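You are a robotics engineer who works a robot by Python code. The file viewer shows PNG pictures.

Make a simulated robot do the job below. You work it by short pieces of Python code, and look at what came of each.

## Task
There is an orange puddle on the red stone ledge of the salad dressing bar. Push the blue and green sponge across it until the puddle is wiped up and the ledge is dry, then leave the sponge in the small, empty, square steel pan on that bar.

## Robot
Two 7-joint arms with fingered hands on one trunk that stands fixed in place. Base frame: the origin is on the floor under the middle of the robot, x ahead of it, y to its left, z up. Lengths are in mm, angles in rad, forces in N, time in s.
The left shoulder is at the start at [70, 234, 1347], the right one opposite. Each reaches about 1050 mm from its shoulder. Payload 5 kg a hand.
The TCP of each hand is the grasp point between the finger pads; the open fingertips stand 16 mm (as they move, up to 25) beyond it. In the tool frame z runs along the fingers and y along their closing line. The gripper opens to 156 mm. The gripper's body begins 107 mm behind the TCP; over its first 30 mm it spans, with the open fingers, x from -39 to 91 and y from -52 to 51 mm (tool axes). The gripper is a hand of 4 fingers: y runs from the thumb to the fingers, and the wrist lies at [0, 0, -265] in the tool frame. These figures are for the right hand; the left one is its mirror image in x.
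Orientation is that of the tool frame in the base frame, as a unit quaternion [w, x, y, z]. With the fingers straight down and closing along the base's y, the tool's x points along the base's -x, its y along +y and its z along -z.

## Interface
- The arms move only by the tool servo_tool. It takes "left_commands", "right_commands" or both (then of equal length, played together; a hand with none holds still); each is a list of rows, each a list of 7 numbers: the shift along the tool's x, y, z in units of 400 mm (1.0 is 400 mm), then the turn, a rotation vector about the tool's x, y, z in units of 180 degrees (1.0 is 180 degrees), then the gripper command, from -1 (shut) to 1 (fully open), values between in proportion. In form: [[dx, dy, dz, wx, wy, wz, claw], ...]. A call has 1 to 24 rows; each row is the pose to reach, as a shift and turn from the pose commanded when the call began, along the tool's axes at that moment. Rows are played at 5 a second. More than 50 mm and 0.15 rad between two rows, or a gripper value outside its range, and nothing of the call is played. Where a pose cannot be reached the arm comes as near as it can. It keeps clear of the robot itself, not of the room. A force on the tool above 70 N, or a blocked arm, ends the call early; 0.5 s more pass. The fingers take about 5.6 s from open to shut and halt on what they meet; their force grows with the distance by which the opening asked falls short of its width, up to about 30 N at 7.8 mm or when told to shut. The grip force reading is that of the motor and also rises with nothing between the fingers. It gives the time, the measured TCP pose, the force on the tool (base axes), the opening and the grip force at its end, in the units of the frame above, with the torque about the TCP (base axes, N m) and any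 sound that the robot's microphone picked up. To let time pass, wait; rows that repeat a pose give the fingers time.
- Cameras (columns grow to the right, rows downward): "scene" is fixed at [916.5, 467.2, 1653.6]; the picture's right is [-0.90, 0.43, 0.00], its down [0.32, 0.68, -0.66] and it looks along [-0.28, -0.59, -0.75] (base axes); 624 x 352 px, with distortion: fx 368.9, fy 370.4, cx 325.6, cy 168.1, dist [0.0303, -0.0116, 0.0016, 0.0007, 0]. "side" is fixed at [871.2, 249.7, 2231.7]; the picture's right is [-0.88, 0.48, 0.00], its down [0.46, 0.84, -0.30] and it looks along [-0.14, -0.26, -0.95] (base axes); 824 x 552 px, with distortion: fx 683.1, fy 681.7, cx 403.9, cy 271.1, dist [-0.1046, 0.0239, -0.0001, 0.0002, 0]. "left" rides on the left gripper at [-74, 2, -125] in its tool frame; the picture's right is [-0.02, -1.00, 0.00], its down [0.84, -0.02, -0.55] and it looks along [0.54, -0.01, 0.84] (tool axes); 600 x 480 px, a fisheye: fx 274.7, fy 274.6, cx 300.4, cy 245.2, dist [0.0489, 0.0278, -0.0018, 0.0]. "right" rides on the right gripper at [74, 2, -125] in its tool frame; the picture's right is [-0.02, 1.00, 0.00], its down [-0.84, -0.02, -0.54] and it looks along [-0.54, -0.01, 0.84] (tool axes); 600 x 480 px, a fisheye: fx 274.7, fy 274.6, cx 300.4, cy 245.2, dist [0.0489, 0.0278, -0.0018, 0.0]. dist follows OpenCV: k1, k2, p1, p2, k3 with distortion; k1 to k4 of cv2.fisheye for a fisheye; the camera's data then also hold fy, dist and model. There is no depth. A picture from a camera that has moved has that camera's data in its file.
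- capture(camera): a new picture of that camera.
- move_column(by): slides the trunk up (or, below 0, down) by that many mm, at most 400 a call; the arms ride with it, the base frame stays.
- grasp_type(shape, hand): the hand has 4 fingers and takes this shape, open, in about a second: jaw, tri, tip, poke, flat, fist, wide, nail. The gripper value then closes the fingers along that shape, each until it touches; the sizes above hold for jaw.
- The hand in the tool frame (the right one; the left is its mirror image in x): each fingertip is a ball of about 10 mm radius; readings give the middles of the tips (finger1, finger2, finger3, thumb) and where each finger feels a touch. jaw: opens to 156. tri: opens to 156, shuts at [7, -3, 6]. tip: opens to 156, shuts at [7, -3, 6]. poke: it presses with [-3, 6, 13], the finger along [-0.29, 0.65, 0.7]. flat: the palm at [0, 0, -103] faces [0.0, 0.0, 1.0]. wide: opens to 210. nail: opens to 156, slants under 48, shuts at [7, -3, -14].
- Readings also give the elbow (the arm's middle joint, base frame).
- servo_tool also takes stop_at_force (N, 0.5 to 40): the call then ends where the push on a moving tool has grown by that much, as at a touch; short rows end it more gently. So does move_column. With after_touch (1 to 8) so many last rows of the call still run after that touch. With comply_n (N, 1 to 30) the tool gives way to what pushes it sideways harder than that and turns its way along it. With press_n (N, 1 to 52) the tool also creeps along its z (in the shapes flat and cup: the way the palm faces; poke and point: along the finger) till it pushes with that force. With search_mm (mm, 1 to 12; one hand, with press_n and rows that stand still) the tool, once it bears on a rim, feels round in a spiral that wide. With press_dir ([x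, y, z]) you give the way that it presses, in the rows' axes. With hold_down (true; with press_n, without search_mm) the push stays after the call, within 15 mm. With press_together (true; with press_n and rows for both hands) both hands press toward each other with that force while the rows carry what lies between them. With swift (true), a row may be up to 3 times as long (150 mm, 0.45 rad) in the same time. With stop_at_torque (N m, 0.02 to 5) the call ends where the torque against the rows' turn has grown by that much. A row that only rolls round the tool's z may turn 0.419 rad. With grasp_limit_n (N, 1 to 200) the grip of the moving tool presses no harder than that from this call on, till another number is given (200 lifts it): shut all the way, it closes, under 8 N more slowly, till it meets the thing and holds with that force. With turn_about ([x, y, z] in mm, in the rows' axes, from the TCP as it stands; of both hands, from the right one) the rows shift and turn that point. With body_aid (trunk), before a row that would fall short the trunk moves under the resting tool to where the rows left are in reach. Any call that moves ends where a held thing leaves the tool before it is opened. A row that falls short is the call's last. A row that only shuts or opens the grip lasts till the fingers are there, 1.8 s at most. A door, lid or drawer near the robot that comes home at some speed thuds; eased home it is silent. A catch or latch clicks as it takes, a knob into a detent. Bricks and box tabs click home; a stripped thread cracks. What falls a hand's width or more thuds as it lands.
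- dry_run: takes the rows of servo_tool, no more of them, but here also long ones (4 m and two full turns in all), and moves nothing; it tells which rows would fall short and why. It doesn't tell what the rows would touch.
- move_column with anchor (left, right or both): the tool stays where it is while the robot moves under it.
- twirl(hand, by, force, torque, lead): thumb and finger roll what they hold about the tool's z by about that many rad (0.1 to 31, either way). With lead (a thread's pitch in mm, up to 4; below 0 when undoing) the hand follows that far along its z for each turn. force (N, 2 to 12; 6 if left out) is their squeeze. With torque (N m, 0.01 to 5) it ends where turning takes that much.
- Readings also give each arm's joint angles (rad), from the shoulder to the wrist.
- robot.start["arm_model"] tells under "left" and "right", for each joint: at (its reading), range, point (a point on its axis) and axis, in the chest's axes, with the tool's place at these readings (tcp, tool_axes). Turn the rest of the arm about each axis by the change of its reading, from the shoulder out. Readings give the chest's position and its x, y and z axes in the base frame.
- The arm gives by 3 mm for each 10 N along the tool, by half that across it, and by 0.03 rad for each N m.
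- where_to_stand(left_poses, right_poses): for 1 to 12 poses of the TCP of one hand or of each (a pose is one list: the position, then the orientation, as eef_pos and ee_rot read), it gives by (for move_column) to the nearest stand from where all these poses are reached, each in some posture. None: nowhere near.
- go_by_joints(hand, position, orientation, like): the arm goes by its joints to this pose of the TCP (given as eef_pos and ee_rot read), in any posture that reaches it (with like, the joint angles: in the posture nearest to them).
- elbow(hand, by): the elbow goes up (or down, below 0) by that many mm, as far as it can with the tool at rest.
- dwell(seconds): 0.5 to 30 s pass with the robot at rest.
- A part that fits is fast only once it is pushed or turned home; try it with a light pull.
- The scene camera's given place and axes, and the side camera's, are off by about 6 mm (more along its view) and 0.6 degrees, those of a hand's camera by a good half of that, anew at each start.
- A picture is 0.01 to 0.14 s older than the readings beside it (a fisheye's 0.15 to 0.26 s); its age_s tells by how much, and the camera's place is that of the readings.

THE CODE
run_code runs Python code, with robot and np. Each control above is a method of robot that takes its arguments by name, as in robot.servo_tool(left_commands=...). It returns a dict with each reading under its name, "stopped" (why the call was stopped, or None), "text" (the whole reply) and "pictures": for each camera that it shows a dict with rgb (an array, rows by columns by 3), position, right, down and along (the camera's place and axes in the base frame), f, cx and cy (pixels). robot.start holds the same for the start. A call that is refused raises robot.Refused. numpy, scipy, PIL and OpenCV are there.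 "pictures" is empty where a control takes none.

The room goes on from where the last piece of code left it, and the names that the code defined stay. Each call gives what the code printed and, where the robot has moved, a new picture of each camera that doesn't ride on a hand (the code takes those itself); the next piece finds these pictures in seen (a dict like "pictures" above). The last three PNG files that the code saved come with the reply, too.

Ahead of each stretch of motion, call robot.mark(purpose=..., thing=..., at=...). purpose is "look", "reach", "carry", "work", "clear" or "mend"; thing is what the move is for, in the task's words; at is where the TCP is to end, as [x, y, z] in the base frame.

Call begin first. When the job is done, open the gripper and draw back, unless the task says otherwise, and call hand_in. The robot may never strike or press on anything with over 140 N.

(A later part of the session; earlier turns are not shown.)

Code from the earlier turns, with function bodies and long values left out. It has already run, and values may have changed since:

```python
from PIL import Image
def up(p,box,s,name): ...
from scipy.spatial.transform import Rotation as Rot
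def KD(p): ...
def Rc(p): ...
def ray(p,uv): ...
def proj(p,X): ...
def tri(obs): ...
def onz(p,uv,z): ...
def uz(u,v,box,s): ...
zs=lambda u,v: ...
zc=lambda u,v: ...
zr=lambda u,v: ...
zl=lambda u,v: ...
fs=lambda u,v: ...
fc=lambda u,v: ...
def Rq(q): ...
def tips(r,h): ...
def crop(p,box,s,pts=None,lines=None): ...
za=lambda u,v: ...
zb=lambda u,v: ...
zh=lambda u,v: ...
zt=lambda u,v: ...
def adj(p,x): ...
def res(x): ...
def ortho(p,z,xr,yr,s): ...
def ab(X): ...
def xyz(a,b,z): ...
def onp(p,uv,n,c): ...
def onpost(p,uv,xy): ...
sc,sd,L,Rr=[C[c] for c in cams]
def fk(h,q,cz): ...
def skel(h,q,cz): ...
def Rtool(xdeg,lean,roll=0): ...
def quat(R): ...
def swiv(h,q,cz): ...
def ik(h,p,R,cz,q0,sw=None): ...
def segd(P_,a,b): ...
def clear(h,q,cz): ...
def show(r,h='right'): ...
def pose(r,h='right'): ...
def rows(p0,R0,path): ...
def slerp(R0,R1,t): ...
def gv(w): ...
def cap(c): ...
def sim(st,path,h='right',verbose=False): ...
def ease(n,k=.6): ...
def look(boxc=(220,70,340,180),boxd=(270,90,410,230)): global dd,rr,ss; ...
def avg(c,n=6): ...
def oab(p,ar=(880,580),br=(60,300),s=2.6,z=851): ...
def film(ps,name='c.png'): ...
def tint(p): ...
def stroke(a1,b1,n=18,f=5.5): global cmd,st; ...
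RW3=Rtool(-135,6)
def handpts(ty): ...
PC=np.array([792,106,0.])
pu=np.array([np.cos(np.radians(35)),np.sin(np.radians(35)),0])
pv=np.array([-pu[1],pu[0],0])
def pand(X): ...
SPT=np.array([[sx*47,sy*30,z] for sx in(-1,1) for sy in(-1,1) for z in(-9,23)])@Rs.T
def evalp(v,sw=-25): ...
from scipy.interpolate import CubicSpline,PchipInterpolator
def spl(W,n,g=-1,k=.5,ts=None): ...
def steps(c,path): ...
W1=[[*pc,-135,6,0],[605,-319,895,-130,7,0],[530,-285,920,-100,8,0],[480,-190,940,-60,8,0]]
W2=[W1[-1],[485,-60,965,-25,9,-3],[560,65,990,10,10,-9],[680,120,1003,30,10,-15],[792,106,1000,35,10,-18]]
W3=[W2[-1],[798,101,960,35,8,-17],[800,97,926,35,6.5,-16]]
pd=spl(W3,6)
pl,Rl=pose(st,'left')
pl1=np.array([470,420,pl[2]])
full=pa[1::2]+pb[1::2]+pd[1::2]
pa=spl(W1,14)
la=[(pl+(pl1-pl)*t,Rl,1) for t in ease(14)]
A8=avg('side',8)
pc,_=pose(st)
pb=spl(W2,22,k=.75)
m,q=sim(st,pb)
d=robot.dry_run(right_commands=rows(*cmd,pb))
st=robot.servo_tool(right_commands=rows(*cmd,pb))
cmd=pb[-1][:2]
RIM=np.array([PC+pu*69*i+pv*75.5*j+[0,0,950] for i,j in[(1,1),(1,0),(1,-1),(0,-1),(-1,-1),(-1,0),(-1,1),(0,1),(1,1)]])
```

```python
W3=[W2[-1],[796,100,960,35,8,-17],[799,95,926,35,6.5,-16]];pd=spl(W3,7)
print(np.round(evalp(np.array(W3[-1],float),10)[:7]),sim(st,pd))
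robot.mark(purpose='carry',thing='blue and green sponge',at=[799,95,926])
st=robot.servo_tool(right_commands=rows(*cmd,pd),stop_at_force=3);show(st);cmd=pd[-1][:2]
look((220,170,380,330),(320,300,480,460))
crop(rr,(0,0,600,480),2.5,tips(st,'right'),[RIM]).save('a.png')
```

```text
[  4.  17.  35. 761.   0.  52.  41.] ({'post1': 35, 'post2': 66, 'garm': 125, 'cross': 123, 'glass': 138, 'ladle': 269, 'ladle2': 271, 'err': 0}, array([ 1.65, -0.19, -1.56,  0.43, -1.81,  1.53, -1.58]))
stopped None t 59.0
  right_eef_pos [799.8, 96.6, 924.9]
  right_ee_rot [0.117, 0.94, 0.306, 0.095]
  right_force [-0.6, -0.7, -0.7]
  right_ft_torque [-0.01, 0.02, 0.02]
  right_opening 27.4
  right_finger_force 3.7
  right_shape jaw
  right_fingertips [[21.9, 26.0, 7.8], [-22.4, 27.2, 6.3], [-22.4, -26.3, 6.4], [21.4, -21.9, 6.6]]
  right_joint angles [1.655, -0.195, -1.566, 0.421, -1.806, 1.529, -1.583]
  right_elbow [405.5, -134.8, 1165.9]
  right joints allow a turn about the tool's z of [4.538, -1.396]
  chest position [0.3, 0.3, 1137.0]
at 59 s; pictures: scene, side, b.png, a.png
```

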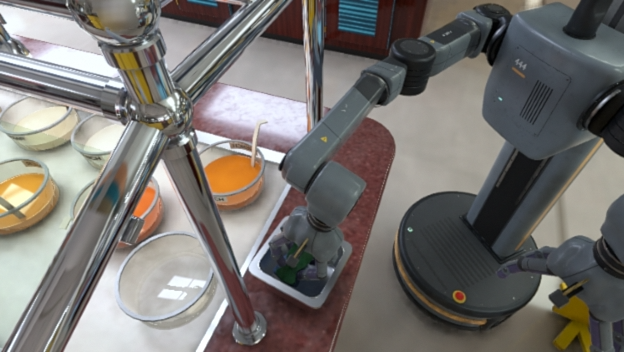

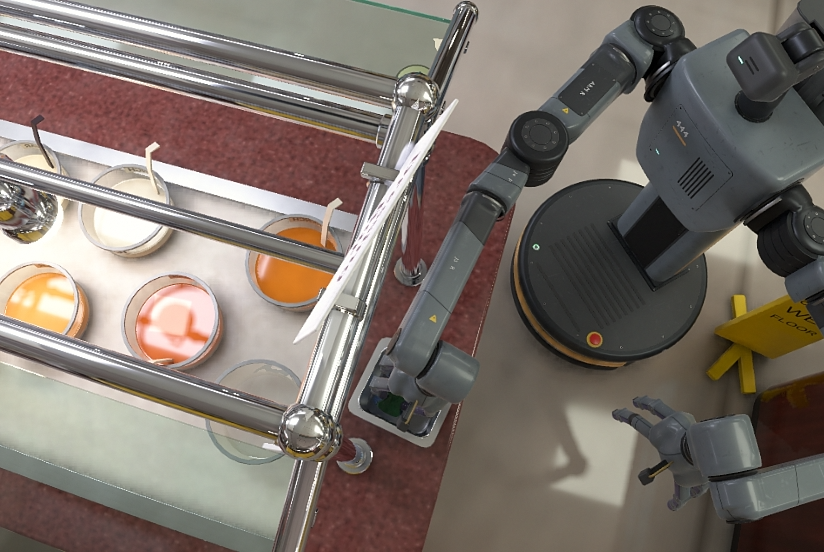

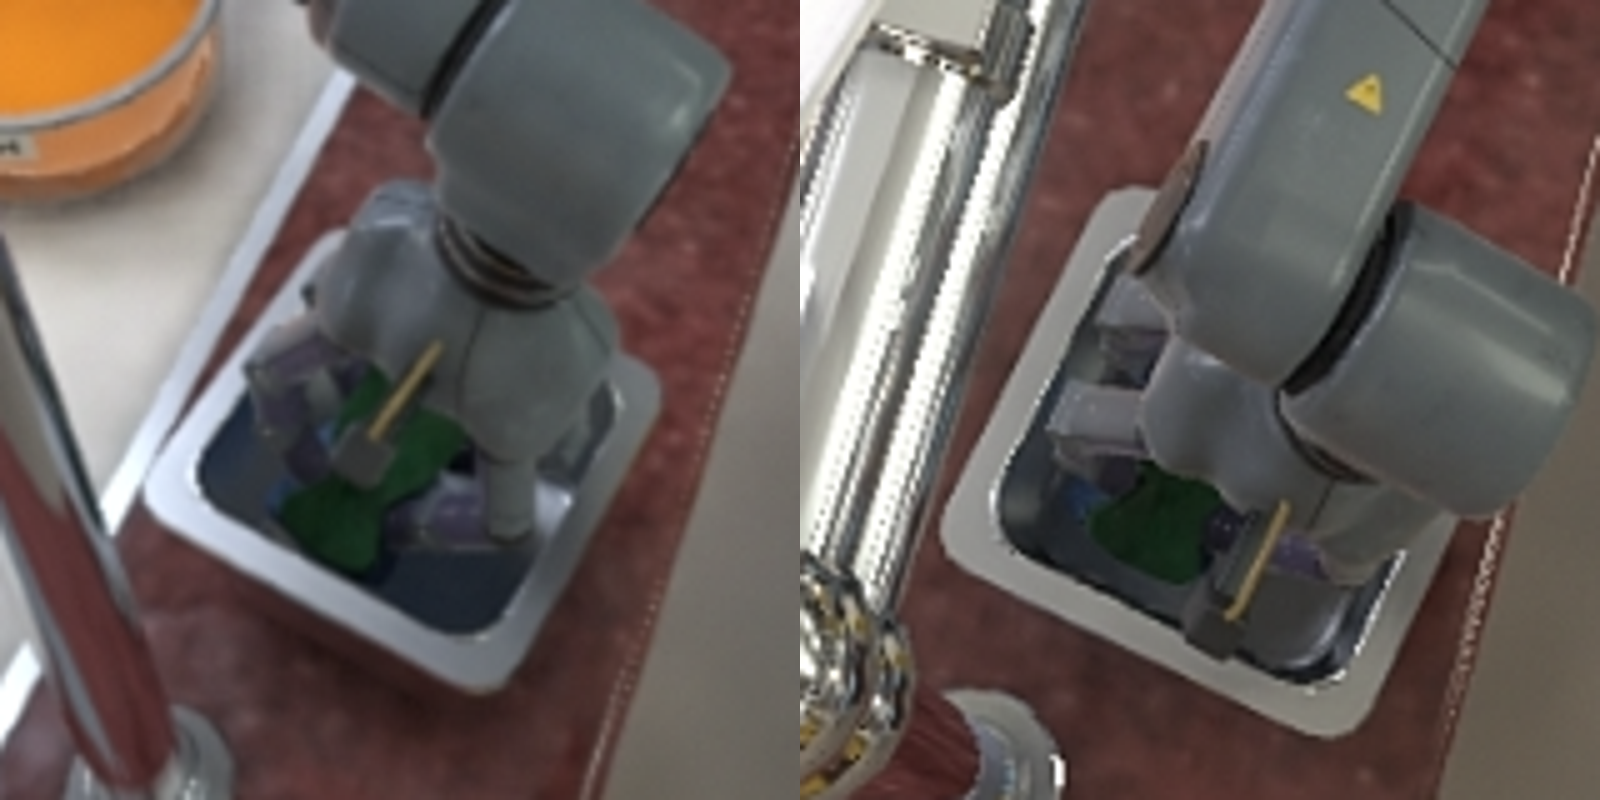

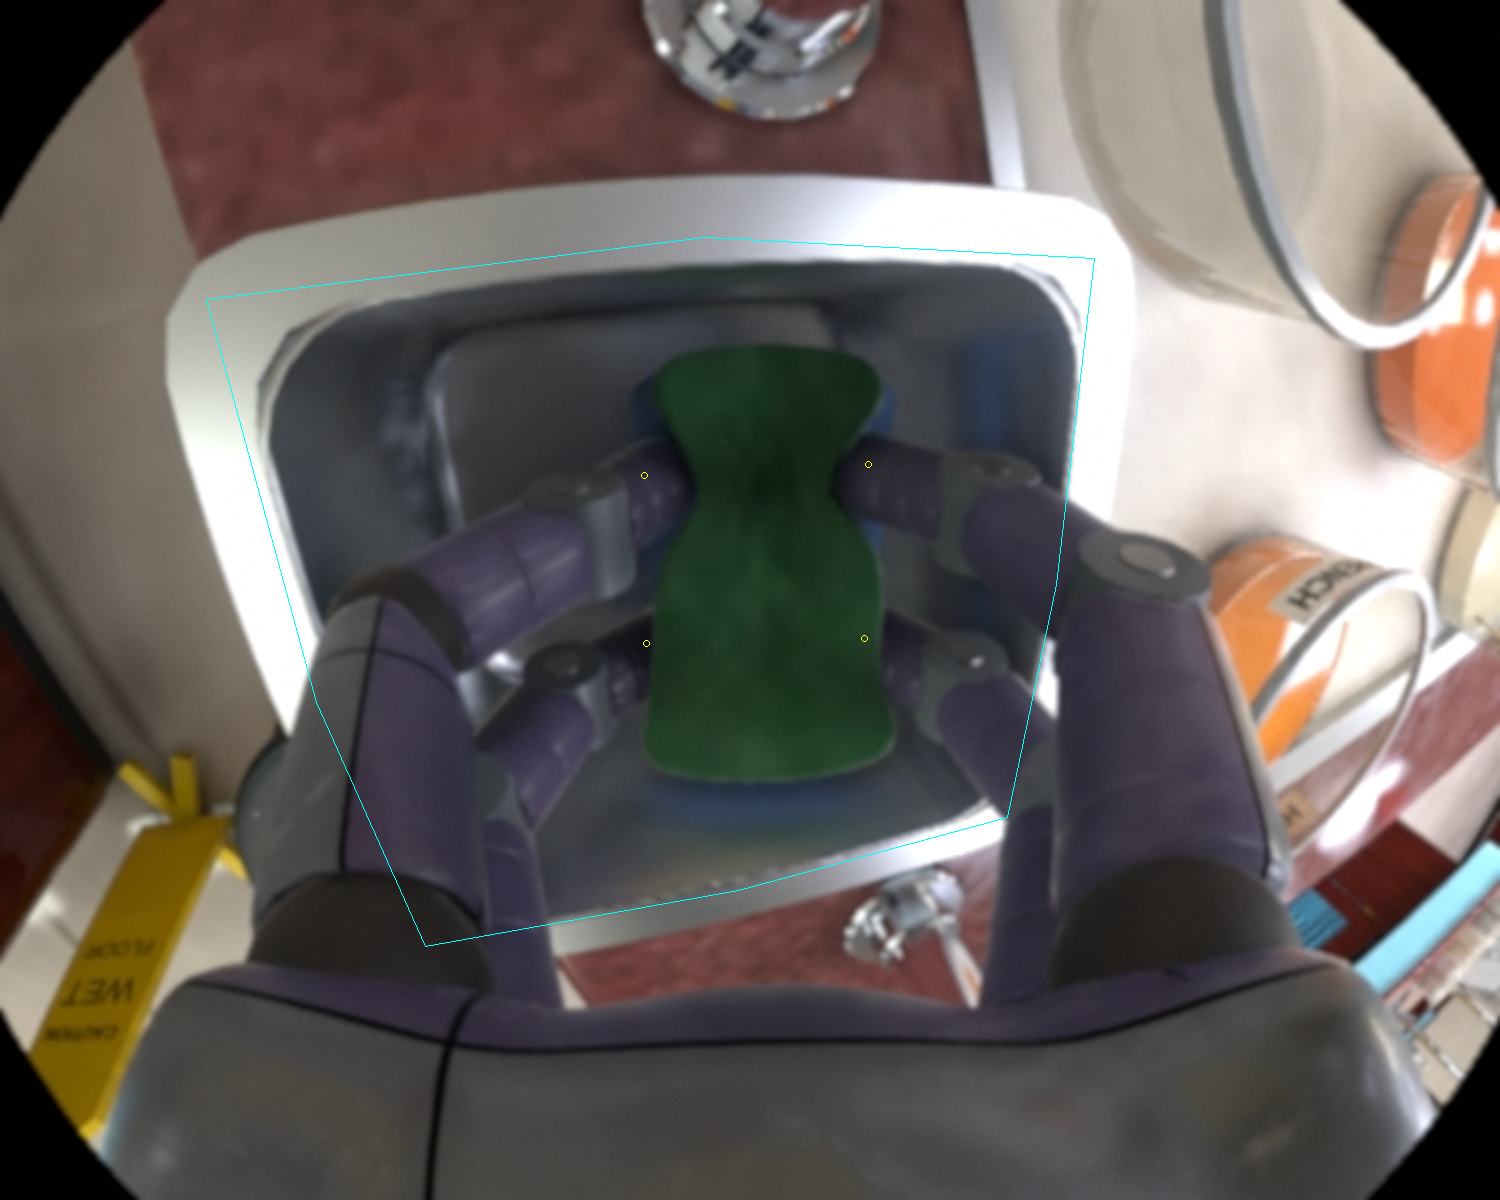

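```python
robot.mark(purpose='clear',thing='blue and green sponge',at=[799,95,926])
st=robot.servo_tool(right_commands=[[0,0,0,0,0,0,gv(68)]]);show(st)
look((220,170,380,330),(320,300,480,460))
```

```text
stopped None t 60.3
  right_eef_pos [798.8, 95.0, 926.9]
  right_ee_rot [0.116, 0.94, 0.306, 0.095]
  right_force [-0.1, 0.8, 1.4]
  right_mean force [0.0, 0.34, 0.4]
  right_ft_torque [-0.03, 0.03, 0.0]
  right_opening 68.4
  right_finger_force 0.1
  right_shape jaw
  right_fingertips [[22.4, 43.7, 6.3], [-21.6, 41.6, 4.6], [-22.0, -42.1, 6.4], [22.3, -44.4, 5.8]]
  right_touch [None, [-23.6, 65.0, -7.6], [-22.5, -74.8, -49.1], None]
  right_joint angles [1.655, -0.197, -1.566, 0.419, -1.806, 1.529, -1.585]
  right_elbow [408.1, -132.8, 1169.1]
  right joints allow a turn about the tool's z of [4.538, -1.396]
  chest position [0.1, -0.1, 1137.1]
at 60 s; pictures: scene, side, a.png, b.png
```

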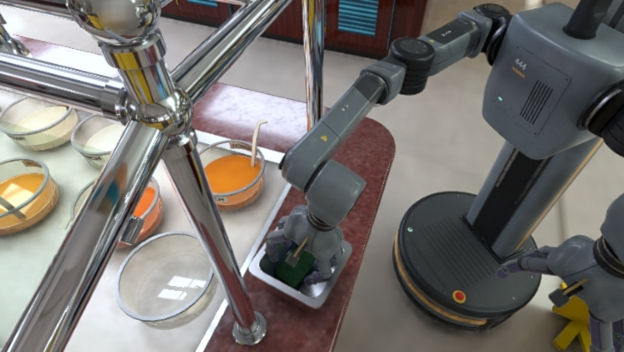

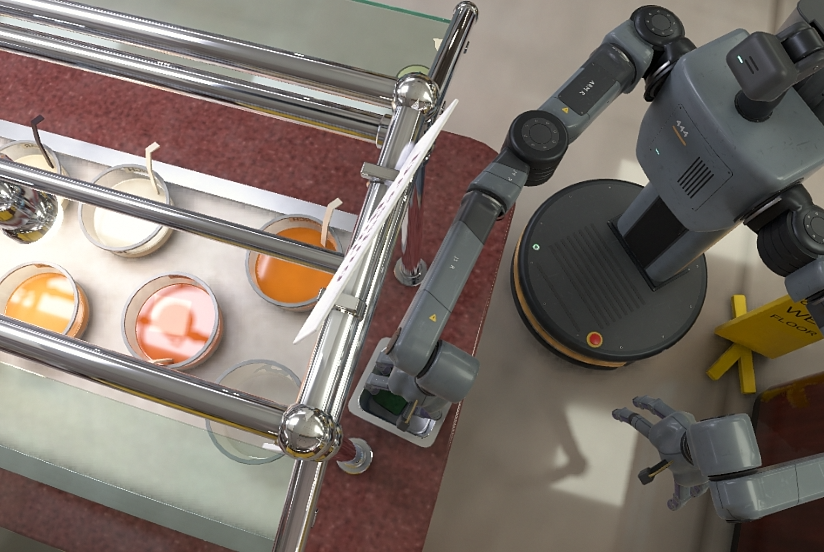

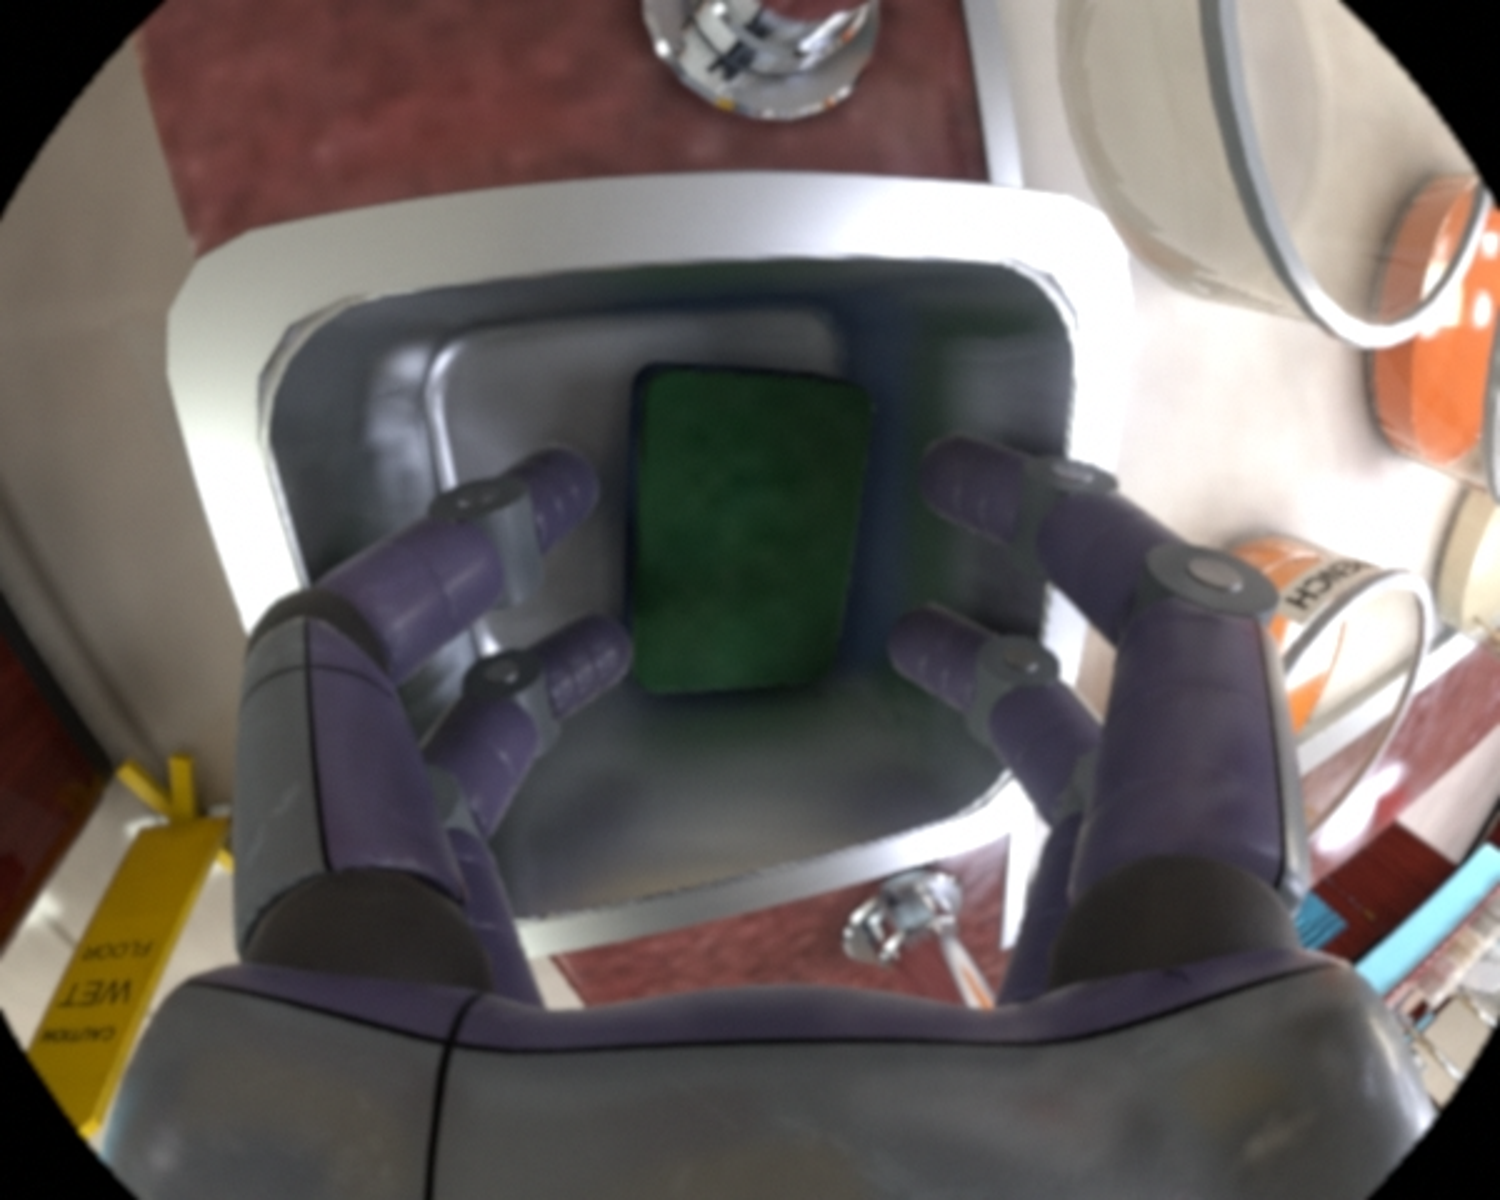

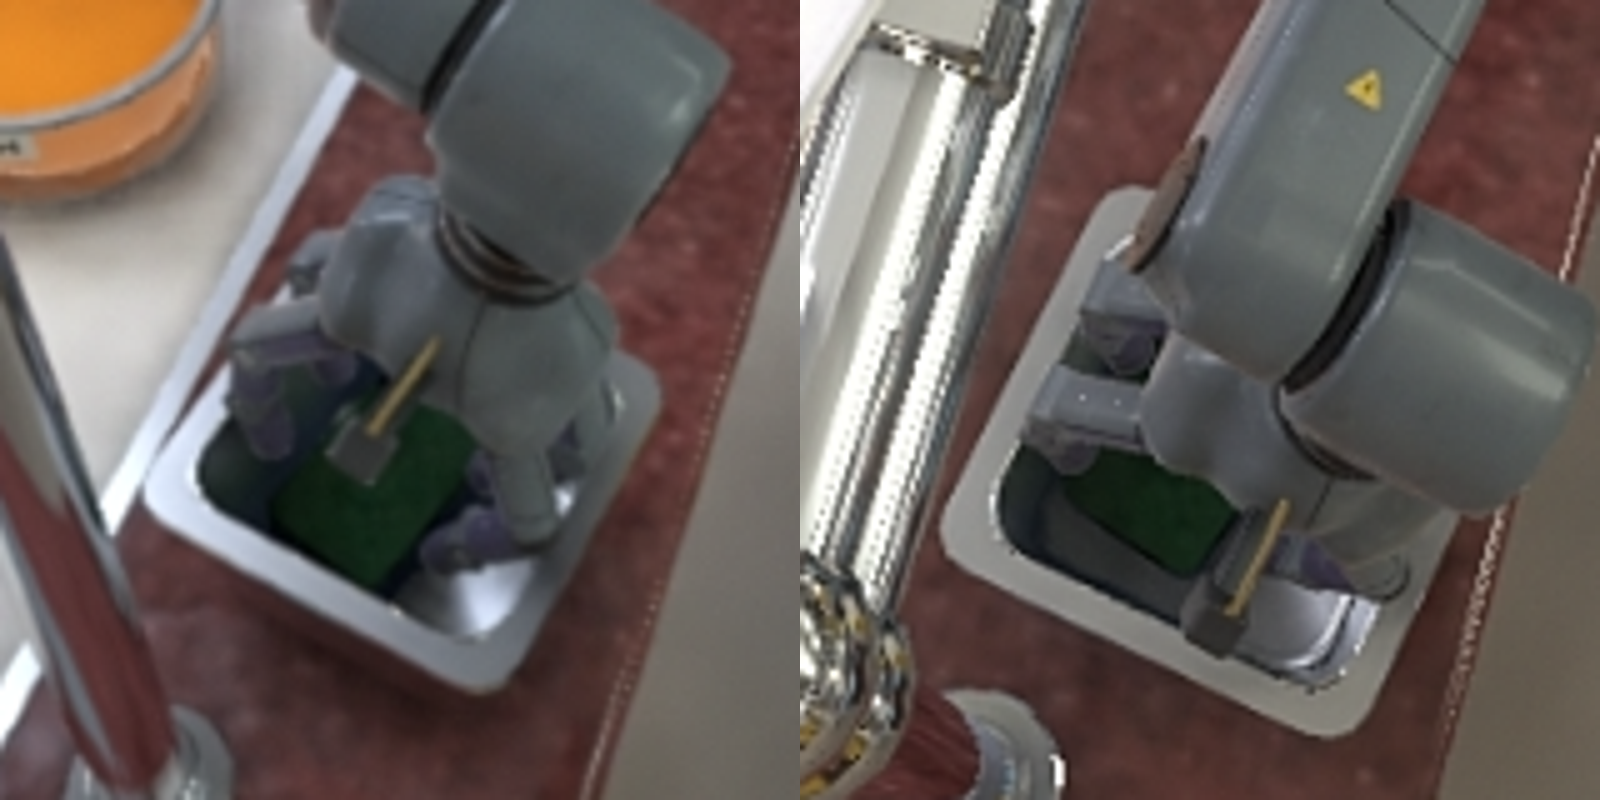

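```python
W4=[W3[-1],[796,101,962,35,8,-17],[786,110,1002,35,10,-18],[690,120,1015,32,10,-15],[590,85,1015,25,9,-10]]
pe=spl(W4,14,k=.7)
path=[(cmd[0],cmd[1],gv(54))]*2;g=54
for p,R,_ in pe:
    if p[2]>1000: g=156
    path.append((p,R,gv(g)))
m,q=sim(st,path);H=handpts(37);print(m,steps(cmd,path),[round(float((pand(p+H[0]@R.T)-H[1]).min())) for p,R,_ in path])
d=robot.dry_run(right_commands=rows(*cmd,path));print(d['text'])
assert m['post1']>28 and 'every row is in reach' in d['text']
robot.mark(purpose='clear',thing='blue and green sponge',at=W4[-1][:3])
st=robot.servo_tool(right_commands=rows(*cmd,path));show(st);cmd=path[-1][:2]
look((180,70,420,310),(220,110,560,450))
im=Image.new('RGB',(1600,800));im.paste(crop(sd,(320,300,480,460),5),(0,0));im.paste(crop(dd,(320,300,480,460),5),(800,0));im.save('c.png')
```

```text
{'post1': 35, 'post2': 66, 'garm': 53, 'cross': 118, 'glass': 74, 'ladle': 269, 'ladle2': 271, 'err': 0} (np.float64(31.3), 0.033) [7, 7, 11, 16, 21, 33, 35, 31, 31, 34, 34, 35, 36, 36, 37, 37]
every row is in reach
right fingertips at the last pose, as now bent (base frame): [[629.0, 56.0, 1020.0], [589.0, 39.0, 1014.0], [555.0, 113.0, 999.0], [593.0, 134.0, 1005.0]]
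stopped None t 64.3
  right_eef_pos [589.9, 86.3, 1014.9]
  right_ee_rot [0.068, 0.968, 0.222, 0.095]
  right_force [0.7, -0.2, -0.7]
  right_ft_torque [0.03, -0.02, 0.0]
  right_opening 154.7
  right_finger_force 0.0
  right_shape jaw
  right_fingertips [[21.6, 87.4, 5.4], [-22.5, 88.4, 5.8], [-21.8, -88.0, 5.8], [22.1, -86.8, 6.1]]
  right_joint angles [1.765, 0.257, -1.466, 1.428, -1.644, 1.751, -0.867]
  right_elbow [413.7, -289.6, 1207.5]
  right joints allow a turn about the tool's z of [3.84, -2.094]
  chest position [0.3, -0.3, 1137.1]
at 64 s; pictures: scene, side, a.png, b.png, c.png
```

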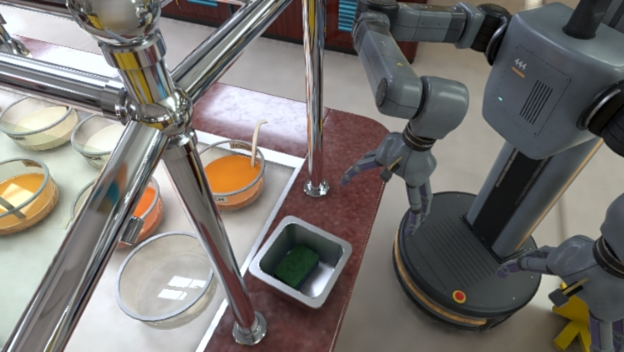

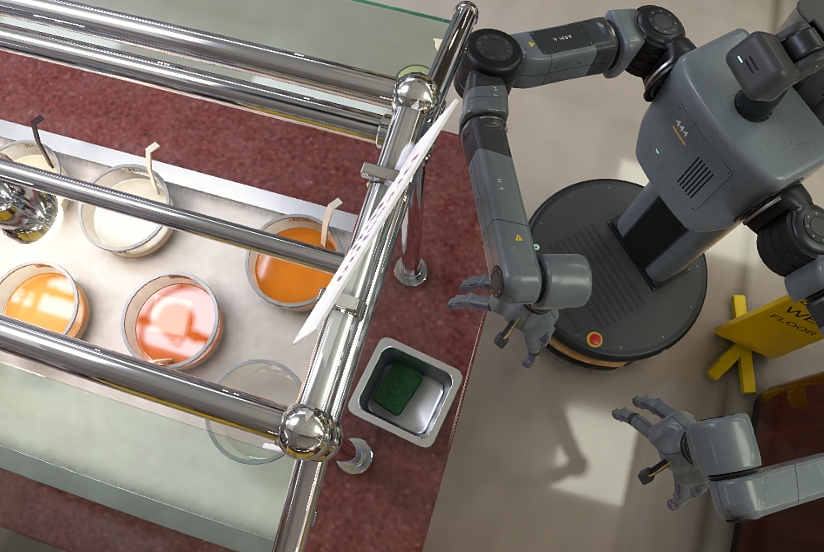

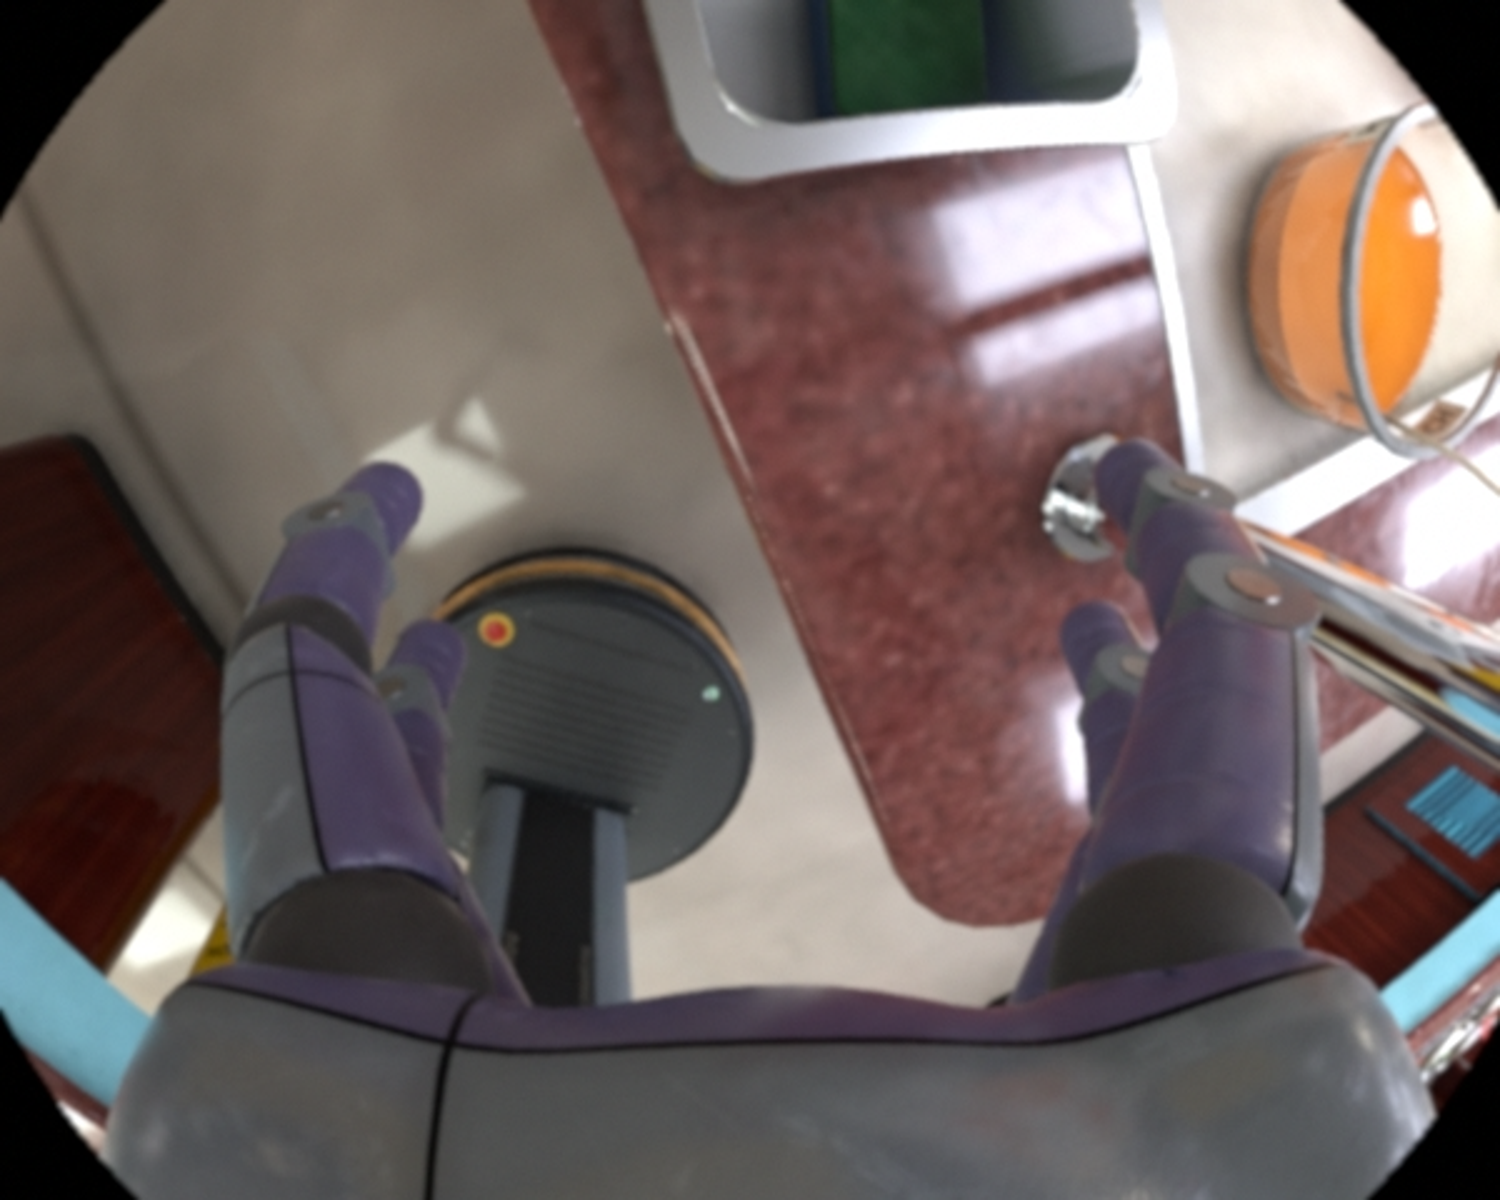

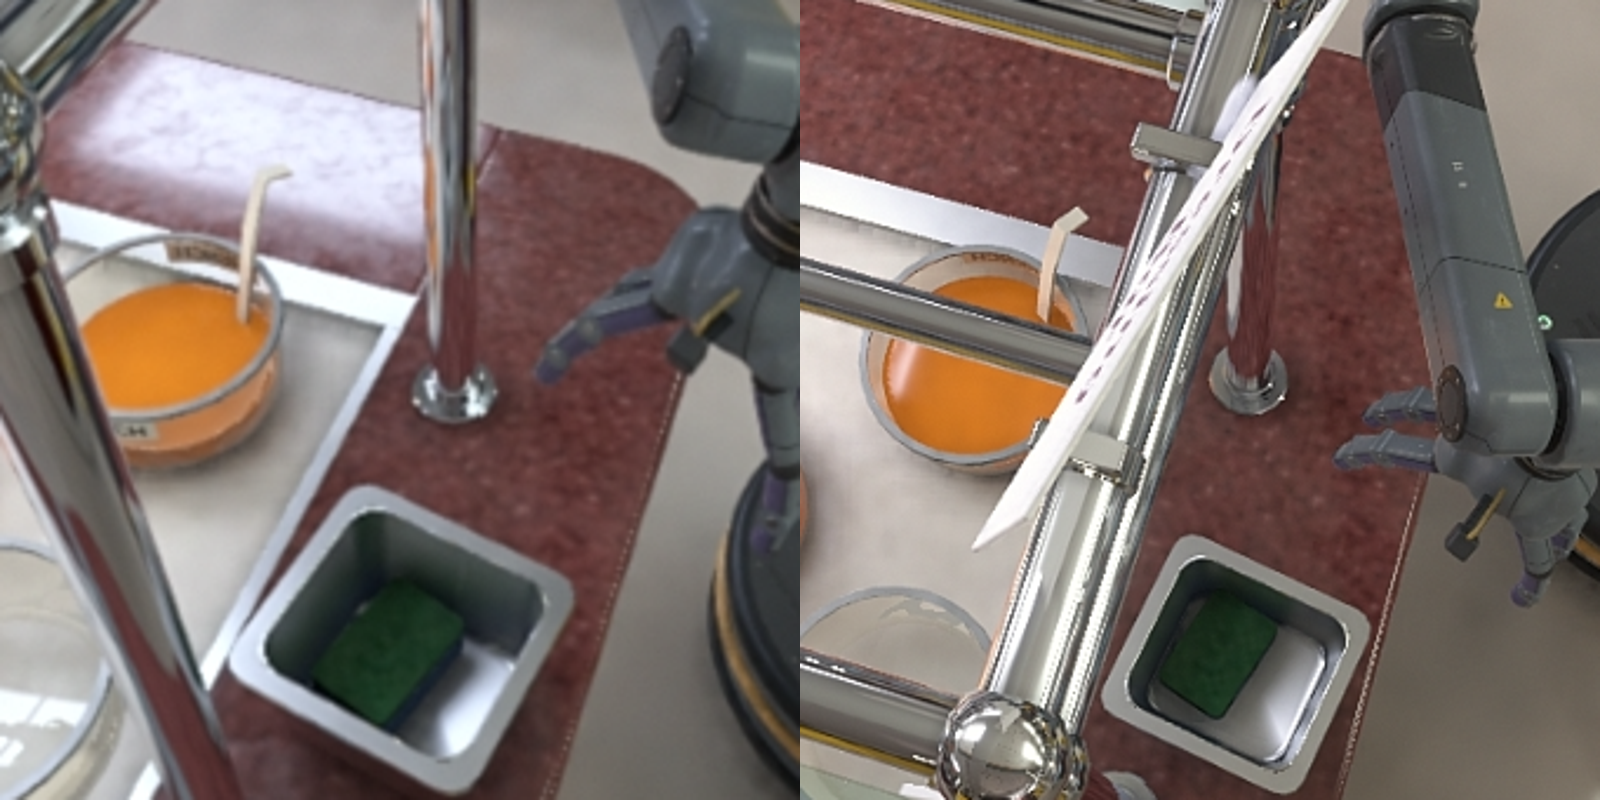

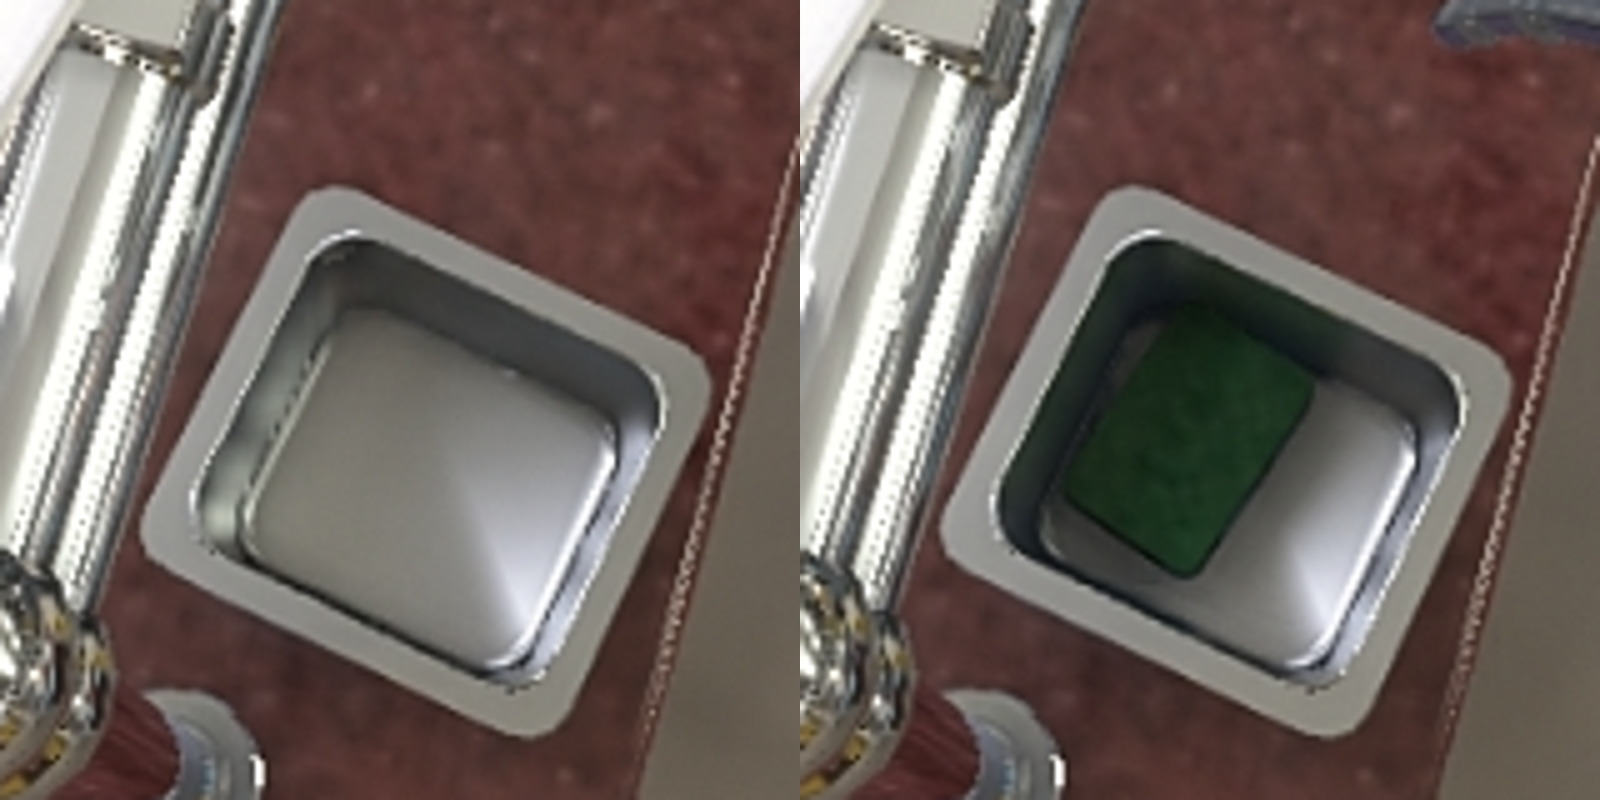

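Request:
hand_in()

```text
Handed in.
```

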